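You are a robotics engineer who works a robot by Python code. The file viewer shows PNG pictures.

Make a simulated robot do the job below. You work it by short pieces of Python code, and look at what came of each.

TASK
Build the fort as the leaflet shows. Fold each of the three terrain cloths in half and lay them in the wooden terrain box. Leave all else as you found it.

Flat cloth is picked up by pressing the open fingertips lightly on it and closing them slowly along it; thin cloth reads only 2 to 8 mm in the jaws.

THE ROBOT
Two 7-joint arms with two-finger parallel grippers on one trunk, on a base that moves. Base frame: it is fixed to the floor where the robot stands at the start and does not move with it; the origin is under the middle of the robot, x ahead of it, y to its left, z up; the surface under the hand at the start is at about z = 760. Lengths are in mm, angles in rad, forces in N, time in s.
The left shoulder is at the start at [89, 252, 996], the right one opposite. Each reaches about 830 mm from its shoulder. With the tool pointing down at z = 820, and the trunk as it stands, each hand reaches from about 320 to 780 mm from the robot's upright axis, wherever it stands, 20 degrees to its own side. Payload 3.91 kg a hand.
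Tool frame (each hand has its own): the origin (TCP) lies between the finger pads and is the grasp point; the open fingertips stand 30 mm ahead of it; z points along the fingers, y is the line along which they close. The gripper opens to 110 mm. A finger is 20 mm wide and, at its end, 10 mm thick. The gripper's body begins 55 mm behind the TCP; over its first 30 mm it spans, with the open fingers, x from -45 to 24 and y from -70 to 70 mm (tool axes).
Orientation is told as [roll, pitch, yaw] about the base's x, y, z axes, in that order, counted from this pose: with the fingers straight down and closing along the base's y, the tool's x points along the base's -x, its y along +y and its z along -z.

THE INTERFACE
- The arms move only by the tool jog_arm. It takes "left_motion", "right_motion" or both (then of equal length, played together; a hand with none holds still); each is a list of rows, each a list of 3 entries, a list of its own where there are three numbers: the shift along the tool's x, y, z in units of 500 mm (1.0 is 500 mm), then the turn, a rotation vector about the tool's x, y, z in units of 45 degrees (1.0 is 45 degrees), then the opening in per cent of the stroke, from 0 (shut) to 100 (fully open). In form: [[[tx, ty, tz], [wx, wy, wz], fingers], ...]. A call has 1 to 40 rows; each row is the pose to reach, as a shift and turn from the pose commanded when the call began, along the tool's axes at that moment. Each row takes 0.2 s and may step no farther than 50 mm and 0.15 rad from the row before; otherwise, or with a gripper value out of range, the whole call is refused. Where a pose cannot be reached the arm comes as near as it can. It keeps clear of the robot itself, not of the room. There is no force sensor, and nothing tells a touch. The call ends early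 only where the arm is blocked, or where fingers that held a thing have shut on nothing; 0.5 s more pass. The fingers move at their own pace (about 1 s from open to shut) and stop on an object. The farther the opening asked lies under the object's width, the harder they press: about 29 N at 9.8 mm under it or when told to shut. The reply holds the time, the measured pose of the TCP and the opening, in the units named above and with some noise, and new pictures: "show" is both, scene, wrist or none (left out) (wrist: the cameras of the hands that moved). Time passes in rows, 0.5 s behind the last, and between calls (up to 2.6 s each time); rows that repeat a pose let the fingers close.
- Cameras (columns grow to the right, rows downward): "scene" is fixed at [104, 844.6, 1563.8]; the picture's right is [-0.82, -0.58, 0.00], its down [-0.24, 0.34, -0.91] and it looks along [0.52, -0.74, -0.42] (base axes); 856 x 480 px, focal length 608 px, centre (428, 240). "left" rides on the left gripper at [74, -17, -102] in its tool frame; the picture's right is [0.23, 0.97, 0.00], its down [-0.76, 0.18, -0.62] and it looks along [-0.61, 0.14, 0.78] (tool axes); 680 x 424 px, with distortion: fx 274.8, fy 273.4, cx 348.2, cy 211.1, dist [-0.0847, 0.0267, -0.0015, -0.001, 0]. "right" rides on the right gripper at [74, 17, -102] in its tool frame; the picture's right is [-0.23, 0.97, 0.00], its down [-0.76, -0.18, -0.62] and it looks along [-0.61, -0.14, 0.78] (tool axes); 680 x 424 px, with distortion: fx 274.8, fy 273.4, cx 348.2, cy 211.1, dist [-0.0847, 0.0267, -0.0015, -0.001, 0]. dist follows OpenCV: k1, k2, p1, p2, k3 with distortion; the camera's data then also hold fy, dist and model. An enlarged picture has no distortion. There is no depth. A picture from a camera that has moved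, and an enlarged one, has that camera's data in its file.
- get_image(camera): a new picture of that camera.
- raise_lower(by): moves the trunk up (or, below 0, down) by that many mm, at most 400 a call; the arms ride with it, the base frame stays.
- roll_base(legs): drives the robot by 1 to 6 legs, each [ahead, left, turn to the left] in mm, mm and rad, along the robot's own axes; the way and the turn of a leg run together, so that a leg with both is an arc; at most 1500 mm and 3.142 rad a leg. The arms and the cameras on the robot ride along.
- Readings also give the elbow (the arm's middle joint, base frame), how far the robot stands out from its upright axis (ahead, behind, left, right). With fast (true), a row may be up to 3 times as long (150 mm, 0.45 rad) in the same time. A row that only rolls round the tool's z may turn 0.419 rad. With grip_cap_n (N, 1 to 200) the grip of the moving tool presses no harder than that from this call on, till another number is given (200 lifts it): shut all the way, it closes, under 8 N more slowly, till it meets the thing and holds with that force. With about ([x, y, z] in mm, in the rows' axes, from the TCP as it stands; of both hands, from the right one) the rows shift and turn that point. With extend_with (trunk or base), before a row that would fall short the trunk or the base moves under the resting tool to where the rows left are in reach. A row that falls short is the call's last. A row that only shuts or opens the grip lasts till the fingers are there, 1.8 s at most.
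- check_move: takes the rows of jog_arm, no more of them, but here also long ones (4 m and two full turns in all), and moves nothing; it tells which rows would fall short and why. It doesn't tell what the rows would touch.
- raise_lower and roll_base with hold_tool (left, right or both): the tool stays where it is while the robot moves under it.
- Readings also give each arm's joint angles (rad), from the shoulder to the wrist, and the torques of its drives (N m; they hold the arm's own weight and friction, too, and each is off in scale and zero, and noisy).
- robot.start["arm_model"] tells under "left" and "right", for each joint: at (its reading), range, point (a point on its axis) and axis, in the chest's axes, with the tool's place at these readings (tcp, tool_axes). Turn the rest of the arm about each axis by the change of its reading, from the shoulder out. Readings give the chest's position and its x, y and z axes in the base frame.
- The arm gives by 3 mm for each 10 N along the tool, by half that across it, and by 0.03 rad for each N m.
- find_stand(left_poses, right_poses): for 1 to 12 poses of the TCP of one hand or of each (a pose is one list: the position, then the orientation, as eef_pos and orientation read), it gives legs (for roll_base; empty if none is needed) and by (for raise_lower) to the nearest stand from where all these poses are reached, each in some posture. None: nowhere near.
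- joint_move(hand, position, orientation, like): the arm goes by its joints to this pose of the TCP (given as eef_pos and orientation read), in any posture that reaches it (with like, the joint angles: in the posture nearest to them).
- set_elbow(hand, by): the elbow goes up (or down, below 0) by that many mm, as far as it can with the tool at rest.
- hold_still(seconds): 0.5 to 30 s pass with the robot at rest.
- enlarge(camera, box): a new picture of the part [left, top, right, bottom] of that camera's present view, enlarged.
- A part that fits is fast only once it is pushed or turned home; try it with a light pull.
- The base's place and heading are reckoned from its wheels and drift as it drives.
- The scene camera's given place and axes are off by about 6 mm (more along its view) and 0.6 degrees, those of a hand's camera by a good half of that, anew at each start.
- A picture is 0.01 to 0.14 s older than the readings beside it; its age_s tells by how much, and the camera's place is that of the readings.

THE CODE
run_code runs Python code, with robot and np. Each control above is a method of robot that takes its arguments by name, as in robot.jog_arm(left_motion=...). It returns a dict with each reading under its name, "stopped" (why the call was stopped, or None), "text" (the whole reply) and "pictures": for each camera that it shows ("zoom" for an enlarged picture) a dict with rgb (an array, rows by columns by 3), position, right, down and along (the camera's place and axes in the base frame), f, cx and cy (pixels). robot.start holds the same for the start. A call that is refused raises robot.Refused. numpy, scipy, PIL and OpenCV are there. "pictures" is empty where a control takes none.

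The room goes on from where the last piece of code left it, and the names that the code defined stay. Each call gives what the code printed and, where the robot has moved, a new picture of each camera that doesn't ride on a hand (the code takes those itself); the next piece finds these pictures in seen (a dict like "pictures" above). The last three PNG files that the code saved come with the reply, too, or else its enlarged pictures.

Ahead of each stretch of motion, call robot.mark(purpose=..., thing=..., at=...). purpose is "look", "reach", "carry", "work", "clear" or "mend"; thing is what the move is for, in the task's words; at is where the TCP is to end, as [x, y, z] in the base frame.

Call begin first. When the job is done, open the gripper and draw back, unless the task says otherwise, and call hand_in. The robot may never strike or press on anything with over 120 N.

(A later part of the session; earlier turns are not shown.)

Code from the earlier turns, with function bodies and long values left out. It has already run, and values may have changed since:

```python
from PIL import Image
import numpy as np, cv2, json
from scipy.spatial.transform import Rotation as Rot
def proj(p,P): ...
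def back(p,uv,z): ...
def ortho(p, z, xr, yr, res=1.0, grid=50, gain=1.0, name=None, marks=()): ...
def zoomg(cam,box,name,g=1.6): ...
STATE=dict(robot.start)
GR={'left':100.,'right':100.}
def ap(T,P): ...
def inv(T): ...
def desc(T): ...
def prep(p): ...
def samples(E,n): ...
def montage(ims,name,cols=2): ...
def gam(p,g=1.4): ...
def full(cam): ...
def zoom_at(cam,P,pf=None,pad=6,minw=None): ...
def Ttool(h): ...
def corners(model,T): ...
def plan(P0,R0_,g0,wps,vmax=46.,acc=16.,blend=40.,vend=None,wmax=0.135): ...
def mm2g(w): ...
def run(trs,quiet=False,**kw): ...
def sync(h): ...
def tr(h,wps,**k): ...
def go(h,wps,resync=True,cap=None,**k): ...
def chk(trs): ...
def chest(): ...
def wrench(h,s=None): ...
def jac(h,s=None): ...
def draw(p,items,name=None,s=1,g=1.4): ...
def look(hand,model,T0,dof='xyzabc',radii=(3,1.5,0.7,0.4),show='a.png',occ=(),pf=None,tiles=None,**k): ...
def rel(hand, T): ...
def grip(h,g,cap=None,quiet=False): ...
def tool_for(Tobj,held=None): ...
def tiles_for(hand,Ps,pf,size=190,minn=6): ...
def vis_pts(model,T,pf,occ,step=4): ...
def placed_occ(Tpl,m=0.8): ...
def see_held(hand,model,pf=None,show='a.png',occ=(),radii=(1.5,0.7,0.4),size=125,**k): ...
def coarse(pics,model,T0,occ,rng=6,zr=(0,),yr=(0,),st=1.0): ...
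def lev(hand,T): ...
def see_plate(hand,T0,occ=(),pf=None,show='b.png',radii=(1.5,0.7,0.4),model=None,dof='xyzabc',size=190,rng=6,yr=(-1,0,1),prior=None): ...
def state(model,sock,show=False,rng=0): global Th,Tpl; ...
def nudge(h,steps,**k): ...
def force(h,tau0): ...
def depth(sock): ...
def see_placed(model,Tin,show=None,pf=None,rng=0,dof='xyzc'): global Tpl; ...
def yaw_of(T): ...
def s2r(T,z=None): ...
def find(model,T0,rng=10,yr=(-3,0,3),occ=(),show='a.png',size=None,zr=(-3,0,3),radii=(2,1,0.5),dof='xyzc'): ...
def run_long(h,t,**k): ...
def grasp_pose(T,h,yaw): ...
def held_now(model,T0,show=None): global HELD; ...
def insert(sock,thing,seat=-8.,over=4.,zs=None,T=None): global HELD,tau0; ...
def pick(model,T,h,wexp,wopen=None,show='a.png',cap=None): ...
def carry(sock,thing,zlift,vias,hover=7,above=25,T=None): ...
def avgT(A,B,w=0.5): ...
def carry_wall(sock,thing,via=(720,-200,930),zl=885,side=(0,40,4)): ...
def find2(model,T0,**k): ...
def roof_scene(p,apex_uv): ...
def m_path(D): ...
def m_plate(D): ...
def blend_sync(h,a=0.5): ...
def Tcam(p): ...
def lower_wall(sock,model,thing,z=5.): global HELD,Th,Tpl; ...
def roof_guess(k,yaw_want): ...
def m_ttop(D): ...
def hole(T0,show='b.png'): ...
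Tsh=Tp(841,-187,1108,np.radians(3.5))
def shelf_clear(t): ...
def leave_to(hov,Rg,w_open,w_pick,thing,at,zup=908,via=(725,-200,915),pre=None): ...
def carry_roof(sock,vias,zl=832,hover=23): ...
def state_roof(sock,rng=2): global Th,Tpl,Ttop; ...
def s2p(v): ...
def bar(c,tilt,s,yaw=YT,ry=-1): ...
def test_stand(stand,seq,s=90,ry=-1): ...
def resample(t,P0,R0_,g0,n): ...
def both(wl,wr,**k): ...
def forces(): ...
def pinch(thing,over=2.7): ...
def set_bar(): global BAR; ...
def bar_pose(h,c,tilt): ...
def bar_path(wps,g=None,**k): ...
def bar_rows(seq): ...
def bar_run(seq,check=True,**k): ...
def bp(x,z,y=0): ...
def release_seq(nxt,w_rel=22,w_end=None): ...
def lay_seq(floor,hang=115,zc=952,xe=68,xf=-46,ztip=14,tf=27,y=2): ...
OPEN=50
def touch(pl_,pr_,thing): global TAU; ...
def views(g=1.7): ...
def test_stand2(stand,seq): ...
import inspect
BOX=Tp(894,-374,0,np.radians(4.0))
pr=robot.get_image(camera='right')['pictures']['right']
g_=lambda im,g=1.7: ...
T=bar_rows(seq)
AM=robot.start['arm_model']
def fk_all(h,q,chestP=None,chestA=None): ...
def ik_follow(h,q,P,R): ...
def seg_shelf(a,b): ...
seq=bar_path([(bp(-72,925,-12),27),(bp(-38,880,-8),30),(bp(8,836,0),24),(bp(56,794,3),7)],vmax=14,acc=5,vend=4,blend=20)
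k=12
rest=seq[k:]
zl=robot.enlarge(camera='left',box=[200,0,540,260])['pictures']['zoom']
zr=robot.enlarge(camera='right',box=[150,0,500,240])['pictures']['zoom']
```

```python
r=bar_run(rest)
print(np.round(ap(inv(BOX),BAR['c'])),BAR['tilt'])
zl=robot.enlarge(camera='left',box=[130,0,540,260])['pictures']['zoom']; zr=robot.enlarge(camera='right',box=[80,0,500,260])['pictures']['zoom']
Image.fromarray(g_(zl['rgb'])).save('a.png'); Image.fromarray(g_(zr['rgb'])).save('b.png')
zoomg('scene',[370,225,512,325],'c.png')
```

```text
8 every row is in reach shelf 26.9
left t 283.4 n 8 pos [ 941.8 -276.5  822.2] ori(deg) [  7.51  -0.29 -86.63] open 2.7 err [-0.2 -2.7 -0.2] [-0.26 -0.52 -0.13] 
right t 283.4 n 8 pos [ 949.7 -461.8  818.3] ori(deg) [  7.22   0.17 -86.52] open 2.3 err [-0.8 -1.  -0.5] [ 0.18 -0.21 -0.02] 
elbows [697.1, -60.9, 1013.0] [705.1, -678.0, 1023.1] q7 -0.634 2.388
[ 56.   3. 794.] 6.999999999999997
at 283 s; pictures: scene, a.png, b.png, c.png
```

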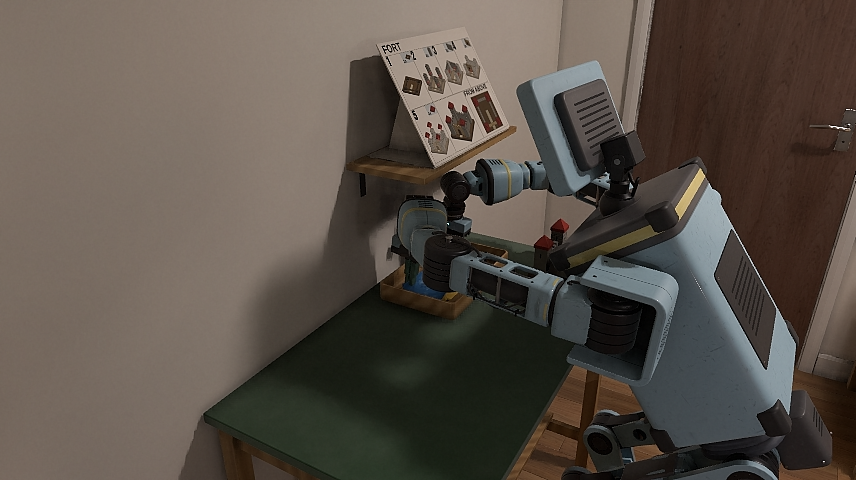

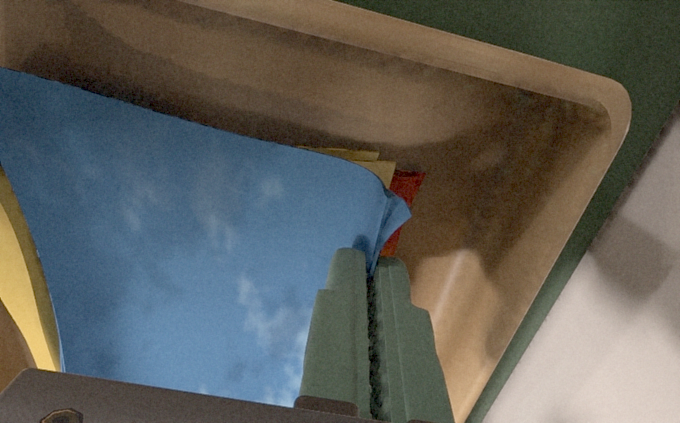

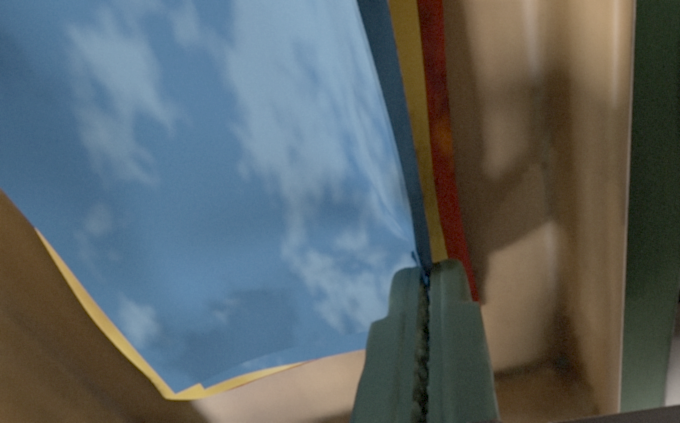

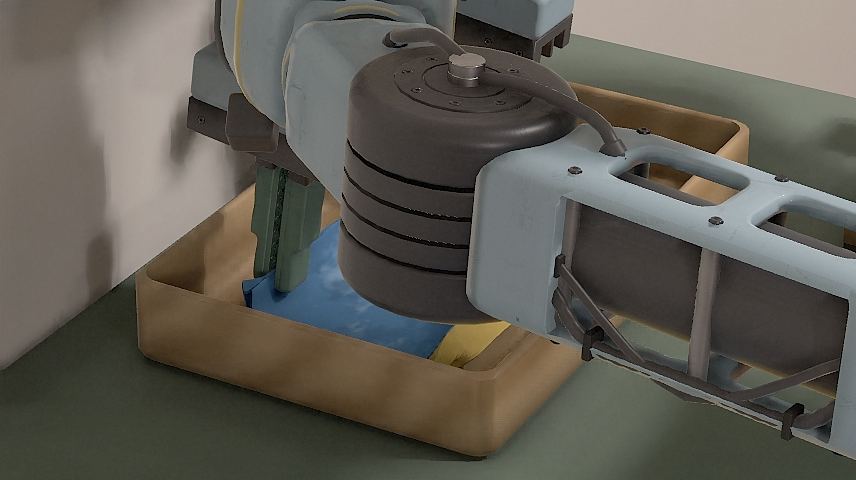

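```python
c=BAR['c'].copy(); a=BAR['tilt']; w=mm2g(26)
s0=[(c,a,w),(c+[0,0,2],a,w)]
keep=dict(BAR); g0=GR['left']
Ry=lambda a:Rot.from_euler('y',-np.radians(a)).as_matrix()
t=plan(s0[-1][0],Ry(a),w,[(bp(54,826,3),Ry(9),w),(bp(5,846,3),Ry(22),mm2g(40)),(bp(-50,880,5),Ry(27),mm2g(65)),(bp(-190,965,15),Ry(15),OPEN)],acc=9,vmax=32,blend=25)
seq=s0+[(P,-np.degrees(Rot.from_matrix(R).as_rotvec()[1]),gg) for P,R,gg in t]
T=bar_rows(seq); print(len(seq),chk(T),OPEN)
q={h:STATE[h+'_joint angles'] for h in T}
for i,(c_,a_,g) in enumerate(seq):
    o=[]
    for h in T:
        P,R,_=T[h][i]; q[h]=ik_follow(h,q[h],P,R); pts=fk_all(h,q[h])[0]; o+= [round(seg_shelf(pts[3],pts[5])),shelf_clear([T[h][i]]),round(q[h][6],2)]
    print(np.round(ap(inv(BOX),c_)),round(a_,1),round(g),[float(v) for v in o])
```

```text
16 every row is in reach 50
[ 56.   3. 794.] 7.0 24 [96.0, 59.0, -0.64, 96.0, 62.6, 2.38]
[ 56.   3. 796.] 7.0 24 [94.0, 57.0, -0.64, 94.0, 60.6, 2.38]
[ 56.   3. 803.] 7.4 24 [89.0, 50.5, -0.63, 89.0, 54.1, 2.39]
[ 54.   3. 818.] 8.5 24 [74.0, 35.7, -0.61, 76.0, 39.3, 2.41]
[ 37.   3. 833.] 13.4 28 [63.0, 24.6, -0.47, 66.0, 28.2, 2.52]
[  9.   3. 845.] 21.0 35 [64.0, 20.8, -0.26, 69.0, 24.4, 2.69]
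[-18.   4. 860.] 24.1 46 [80.0, 10.0, -0.14, 85.0, 13.6, 2.79]
[-45.   5. 877.] 26.6 57 [106.0, 38.0, -0.04, 110.0, 41.0, 2.88]
[-72.   7. 894.] 25.1 58 [123.0, 60.0, -0.0, 126.0, 62.9, 2.91]
[-100.    9.  910.] 22.8 56 [141.0, 79.0, 0.03, 144.0, 81.9, 2.93]
[-126.   10.  926.] 20.5 54 [159.0, 97.2, 0.06, 162.0, 100.2, 2.96]
[-148.   12.  939.] 18.6 53 [173.0, 112.4, 0.09, 178.0, 115.4, 2.99]
[-165.   13.  950.] 17.1 52 [183.0, 124.4, 0.12, 191.0, 127.4, 3.01]
[-178.   14.  958.] 16.0 51 [190.0, 133.3, 0.14, 201.0, 136.2, 3.02]
[-186.   15.  963.] 15.3 50 [195.0, 139.0, 0.15, 208.0, 141.9, 3.03]
[-190.   15.  965.] 15.0 50 [198.0, 141.6, 0.16, 211.0, 144.5, 3.04]
at 283 s; pictures: scene
```

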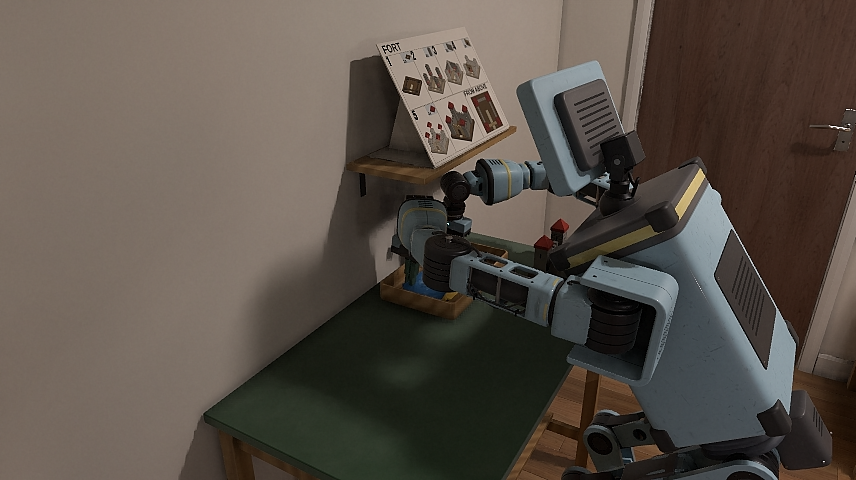

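```python
t=plan(s0[-1][0],Ry(a),w,[(bp(52,819,3),Ry(10),w),(bp(5,834,3),Ry(25),mm2g(36)),(bp(-50,876,5),Ry(30),mm2g(55)),(bp(-160,958,15),Ry(18),100)],acc=9,vmax=30,blend=22)
seq=s0+[(P,-np.degrees(Rot.from_matrix(R).as_rotvec()[1]),gg) for P,R,gg in t]
T=bar_rows(seq); print(len(seq),chk(T))
q={h:STATE[h+'_joint angles'] for h in T}; mn=1e9
for i,(c_,a_,g) in enumerate(seq):
    o=[]
    for h in T:
        P,R,_=T[h][i]; q[h]=ik_follow(h,q[h],P,R); pts=fk_all(h,q[h])[0]; o+= [round(seg_shelf(pts[3],pts[5])),shelf_clear([T[h][i]]),round(q[h][6],2)]
        mn=min(mn,o[-3])
    print(np.round(ap(inv(BOX),c_)),round(a_,1),round(g),[float(v) for v in o])
assert mn>=70
robot.mark(purpose='clear',thing='blue terrain cloth',at=[float(v) for v in T['right'][-1][0]])
r=bar_run(seq)
zl=robot.enlarge(camera='left',box=[260,20,560,260])['pictures']['zoom']; zr=robot.enlarge(camera='right',box=[260,0,560,220])['pictures']['zoom']
Image.fromarray(g_(zl['rgb'])).save('a.png'); Image.fromarray(g_(zr['rgb'])).save('b.png')
zoomg('scene',[370,225,512,325],'c.png')
```

```text
16 every row is in reach
[ 56.   3. 794.] 7.0 24 [96.0, 59.0, -0.64, 96.0, 62.6, 2.38]
[ 56.   3. 796.] 7.0 24 [94.0, 57.0, -0.64, 94.0, 60.6, 2.38]
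[ 55.   3. 802.] 7.8 24 [89.0, 51.1, -0.62, 89.0, 54.7, 2.4]
[ 50.   3. 816.] 9.8 24 [76.0, 38.5, -0.57, 78.0, 42.1, 2.44]
[ 34.   3. 825.] 15.6 27 [73.0, 34.8, -0.42, 76.0, 38.4, 2.56]
[ 12.   3. 833.] 23.0 32 [80.0, 35.9, -0.23, 84.0, 39.5, 2.72]
[-12.   4. 847.] 26.5 38 [93.0, 27.5, -0.11, 98.0, 31.1, 2.82]
[-35.   4. 864.] 28.6 45 [109.0, 34.3, -0.03, 114.0, 37.2, 2.89]
[-58.   6. 882.] 29.2 54 [126.0, 59.0, 0.02, 130.0, 62.0, 2.93]
[-81.   8. 899.] 26.6 64 [136.0, 73.6, 0.04, 140.0, 76.6, 2.94]
[-103.   10.  916.] 24.2 74 [150.0, 87.8, 0.05, 153.0, 90.7, 2.96]
[-123.   12.  930.] 22.1 83 [162.0, 99.7, 0.07, 165.0, 102.7, 2.97]
[-138.   13.  942.] 20.4 90 [171.0, 109.1, 0.08, 175.0, 112.1, 2.98]
[-149.   14.  950.] 19.2 95 [177.0, 116.0, 0.09, 183.0, 119.0, 2.99]
[-157.   15.  955.] 18.4 98 [181.0, 120.5, 0.1, 188.0, 123.4, 3.0]
[-160.   15.  958.] 18.0 100 [183.0, 122.5, 0.1, 191.0, 125.5, 3.0]
16 every row is in reach shelf 27.5
left t 287.4 n 16 pos [ 720.3 -277.5  985. ] ori(deg) [ 18.11   0.11 -86.92] open 108.4 err [-0.2 -0.3 -0.2] [ 0.12 -0.1  -0.42] 
right t 287.4 n 16 pos [ 729.  -465.6  981.7] ori(deg) [ 17.99  -0.11 -86.52] open 108.8 err [ 0.  -1.4  0.1] [-0.11  0.   -0.02] 
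elbows [655.0, 26.0, 1133.1] [626.0, -771.1, 1119.9] q7 0.096 2.998
at 287 s; pictures: scene, a.png, b.png, c.png
```

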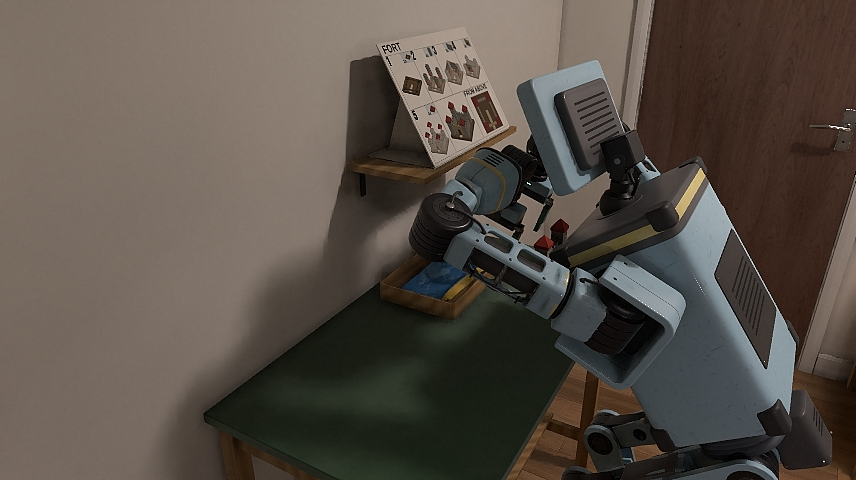

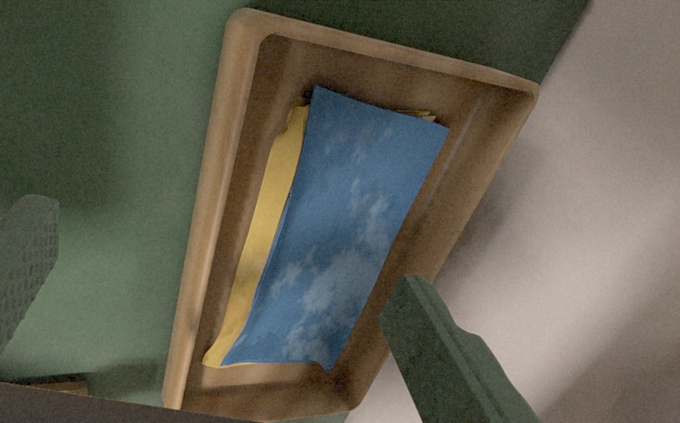

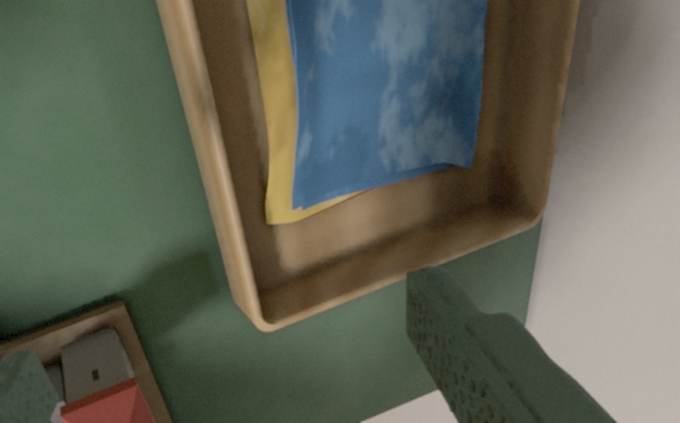

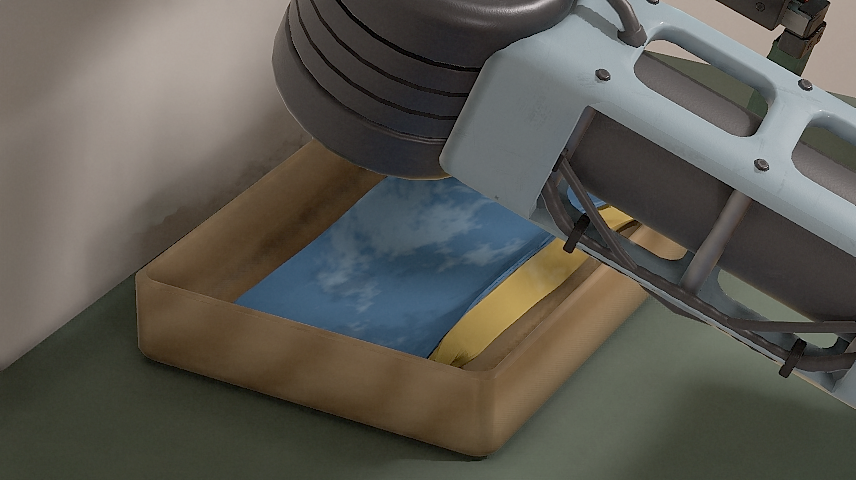

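```python
ol=ortho(zl,786,(760,1030),(-570,-180),res=0.6,grid=50,gain=1.7); orr=ortho(zr,786,(760,1030),(-570,-180),res=0.6,grid=50,gain=1.7)
Image.fromarray(np.hstack([ol,orr])).save('a.png')
s=robot.get_image(camera='scene')['pictures']['scene']; s0_=robot.start['pictures']['scene']
crop=lambda im:cv2.resize(g_(im[10:340,330:640],1.4),None,fx=2.2,fy=2.2,interpolation=cv2.INTER_CUBIC)
Image.fromarray(np.hstack([crop(s0_['rgb']),crop(s['rgb'])])).save('b.png')
pr=robot.get_image(camera='right')['pictures']['right']
zf=robot.enlarge(camera='right',box=[40,110,340,340])['pictures']['zoom']
zq=robot.enlarge(camera='scene',box=[365,20,525,180])['pictures']['zoom']
A=g_(zf['rgb'],1.8); B=g_(zq['rgb'],1.2); B=cv2.resize(B,(int(B.shape[1]*A.shape[0]/B.shape[0]),A.shape[0]))
Image.fromarray(np.hstack([A,B])).save('c.png')
```

```text
at 287 s; pictures: a.png, b.png, c.png
```

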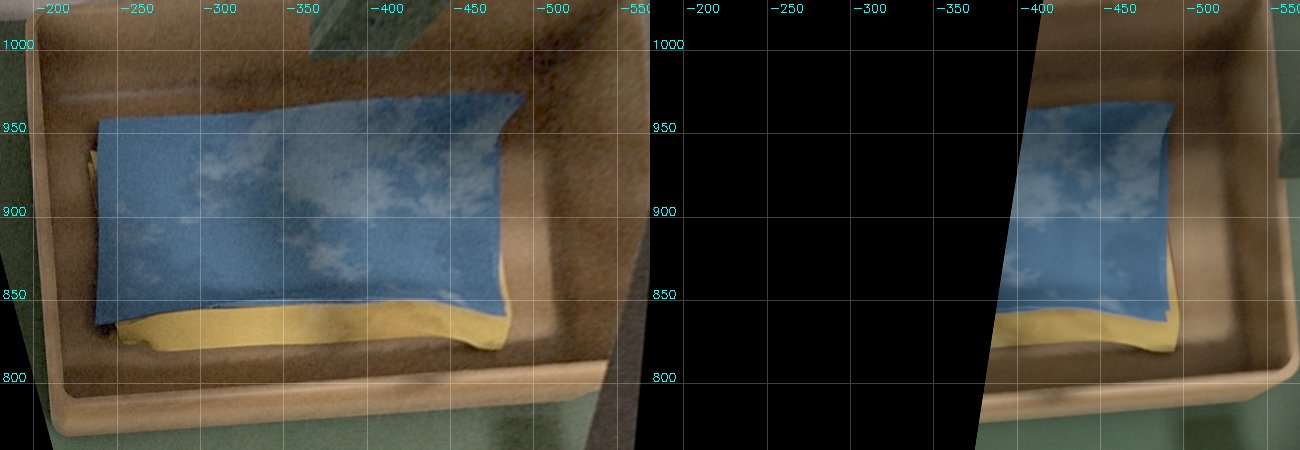

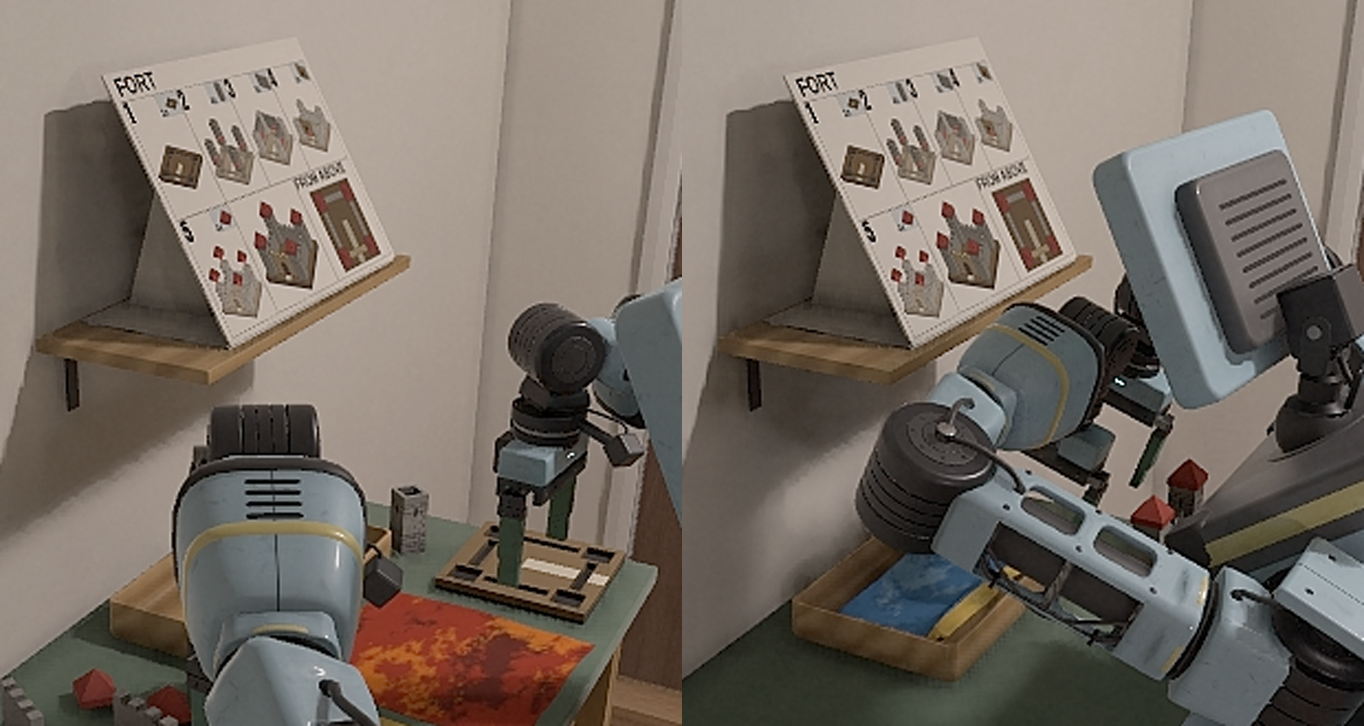

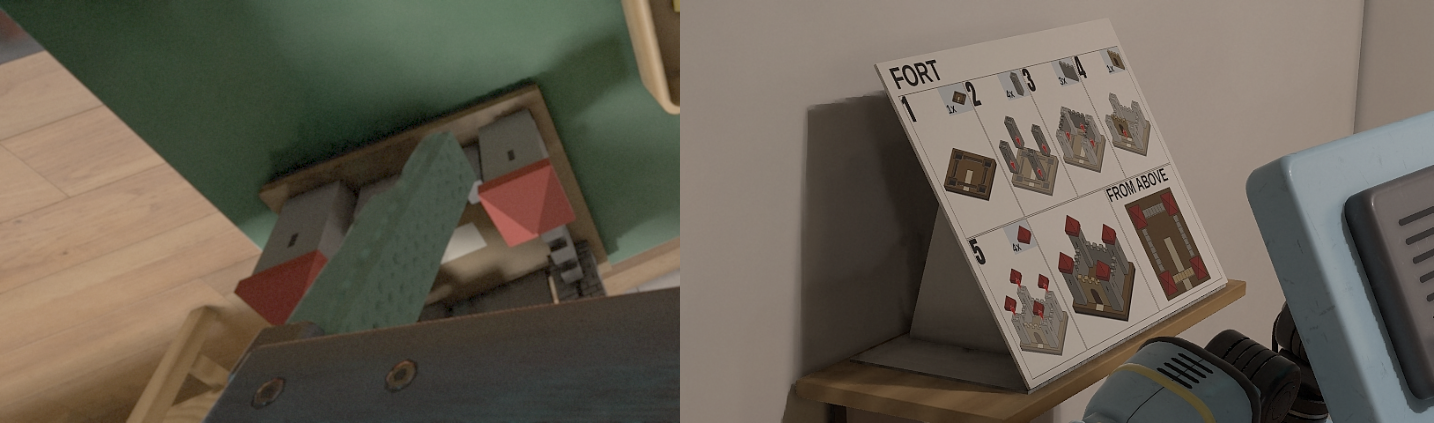

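```python
pl=robot.get_image(camera='left')['pictures']['left']
roofs=np.array([[700,-548,880],[568,-556,880],[708,-682,880],[576,-690,880]],float)
ims=[]
for p_ in (s,pl,pr):
    uv=proj(p_,roofs); print(np.round(uv)); im=g_(p_['rgb'],1.6).copy()
    for u in uv: cv2.circle(im,(int(u[0]),int(u[1])),10,(255,0,255),1)
    ims.append(im)
Image.fromarray(np.hstack(ims[1:])).save('a.png')
zoomg('scene',[510,195,650,300],'b.png')
Image.fromarray(g_(s0_['rgb'],1.4)).save('c.png')
```

```text
[[546. 239.]
 [594. 250.]
 [564. 222.]
 [610. 232.]]
[[251. 314.]
 [132. 330.]
 [252. 356.]
 [158. 373.]]
[[300. 228.]
 [162. 281.]
 [336. 307.]
 [234. 348.]]
at 287 s; pictures: a.png, b.png, c.png
```

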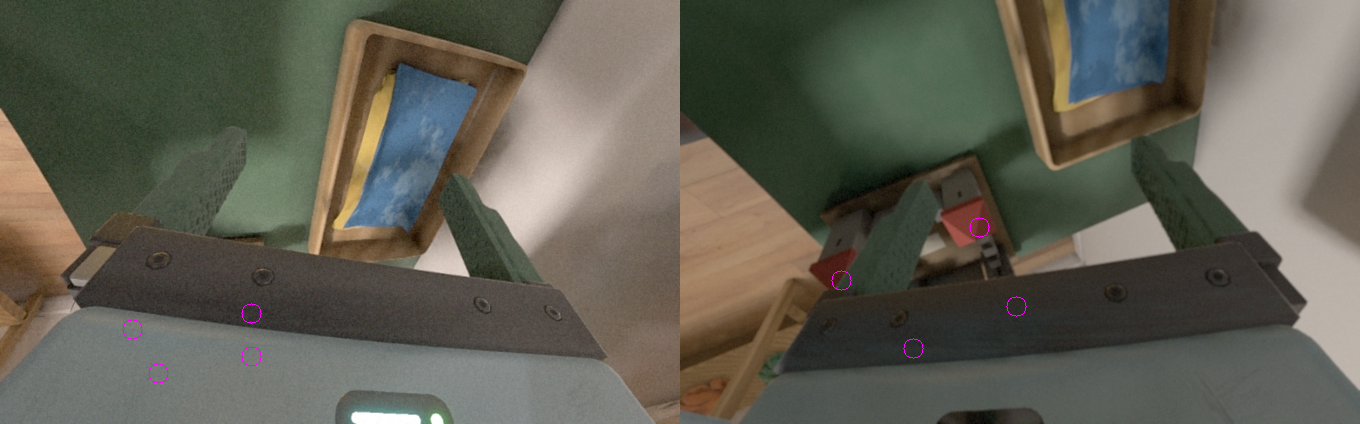

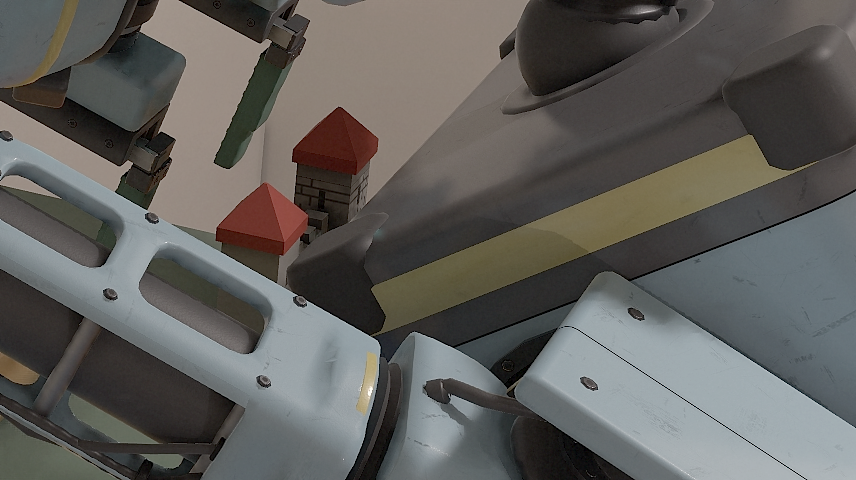

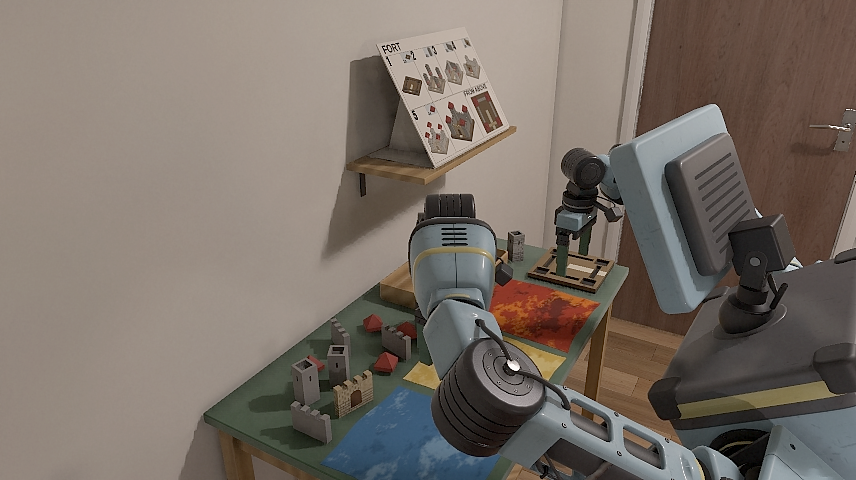

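```python
hd=STATE['robot x, y, heading'][2]; fw=np.array([np.cos(hd),np.sin(hd),0])
pts_=np.vstack([roofs,[[565,-622,800]]])
for d in(150,200,250,300,350):
    print(d,np.round(proj(pr,pts_+fw*d)).tolist())
a1=ortho(pr,0,(-500,600),(-1300,200),res=2.5,grid=100,gain=1.5); a2=ortho(pl,0,(-500,600),(-1300,200),res=2.5,grid=100,gain=1.5)
Image.fromarray(np.hstack([a1,a2])).save('a.png')
```

```text
150 [[444.0, 172.0], [318.0, 221.0], [445.0, 260.0], [350.0, 301.0], [314.0, 226.0]]
200 [[486.0, 156.0], [368.0, 202.0], [478.0, 246.0], [387.0, 286.0], [350.0, 212.0]]
250 [[525.0, 141.0], [415.0, 184.0], [509.0, 232.0], [423.0, 270.0], [385.0, 198.0]]
300 [[562.0, 127.0], [459.0, 167.0], [538.0, 218.0], [457.0, 255.0], [418.0, 185.0]]
350 [[597.0, 113.0], [500.0, 151.0], [566.0, 205.0], [489.0, 241.0], [450.0, 173.0]]
at 287 s; pictures: a.png
```

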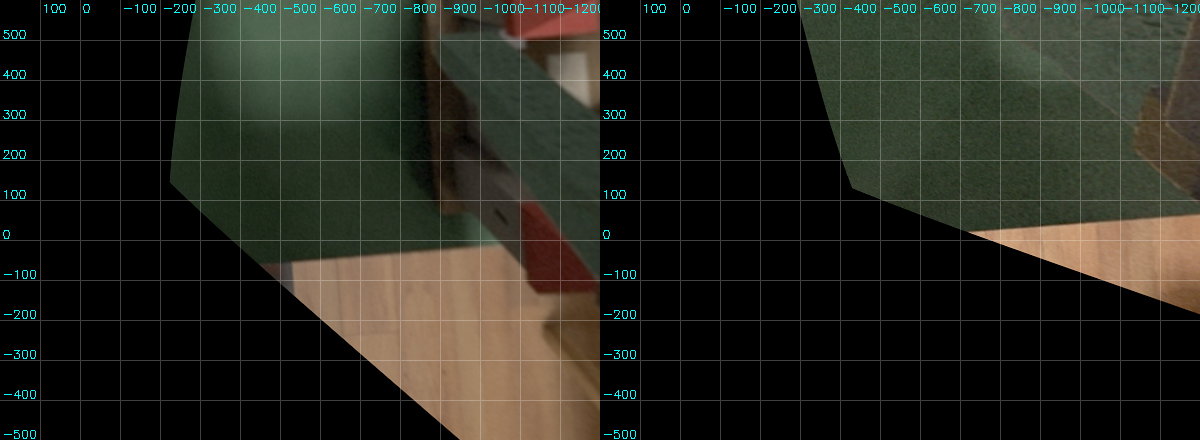

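```python
robot.mark(purpose='clear',thing='fort and terrain box',at=[float(v) for v in np.array(STATE['right_eef_pos'])-fw*250])
r=robot.roll_base(legs=[[-250,0,0]]); print(r['stopped'],r['robot x, y, heading'],r['left_opening'],r['right_opening'],r['right_eef_pos'])
zf=robot.enlarge(camera='right',box=[320,90,600,300])['pictures']['zoom']; Image.fromarray(g_(zf['rgb'],1.9)).save('a.png')
zoomg('scene',[505,200,655,305],'b.png')
zl=robot.enlarge(camera='left',box=[260,120,520,300])['pictures']['zoom']; Image.fromarray(g_(zl['rgb'],1.9)).save('c.png')
```

```text
None [42.2, -330.5, 0.056] 108.4 108.8 [483.5, -478.5, 982.1]
at 290 s; pictures: scene, a.png, b.png, c.png
```

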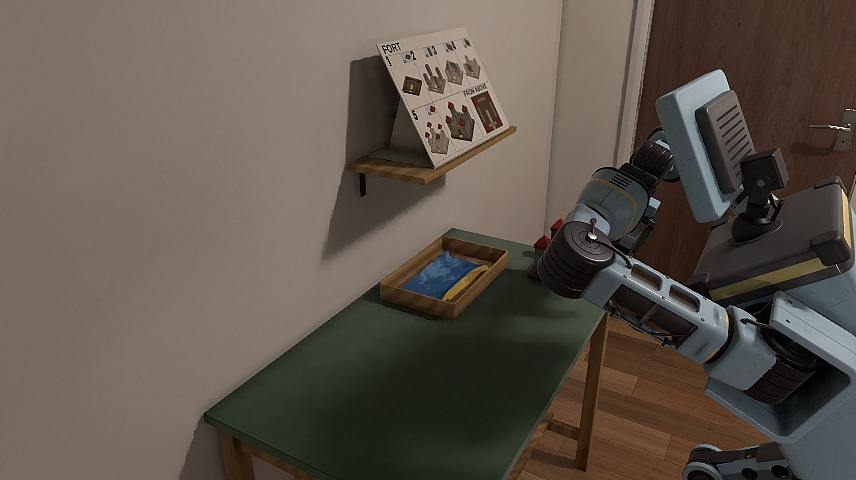

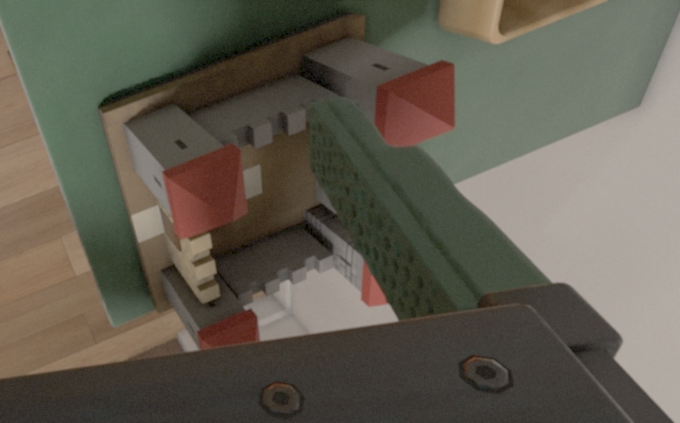

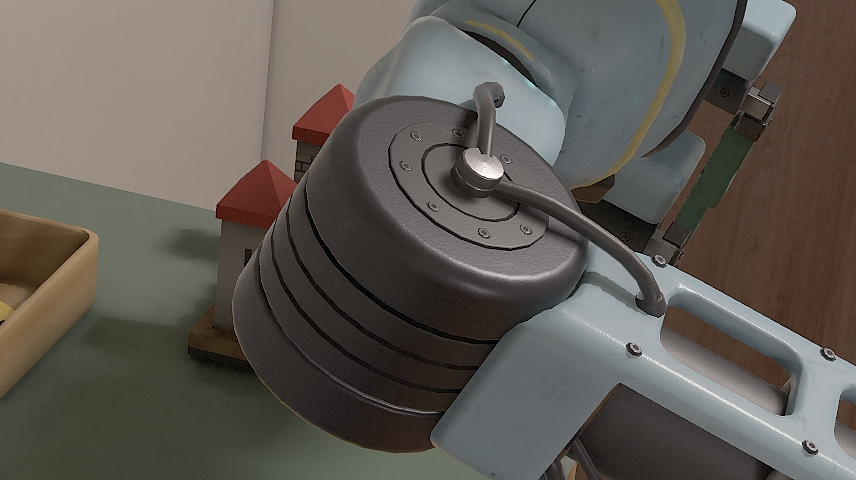

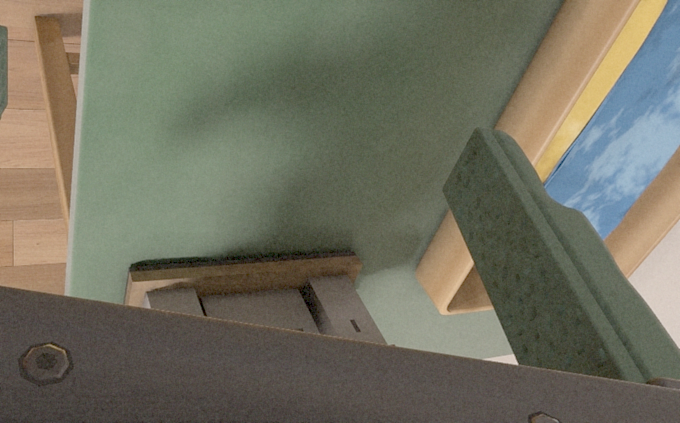

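Request:
hand_in()

```text
Handed in.
```

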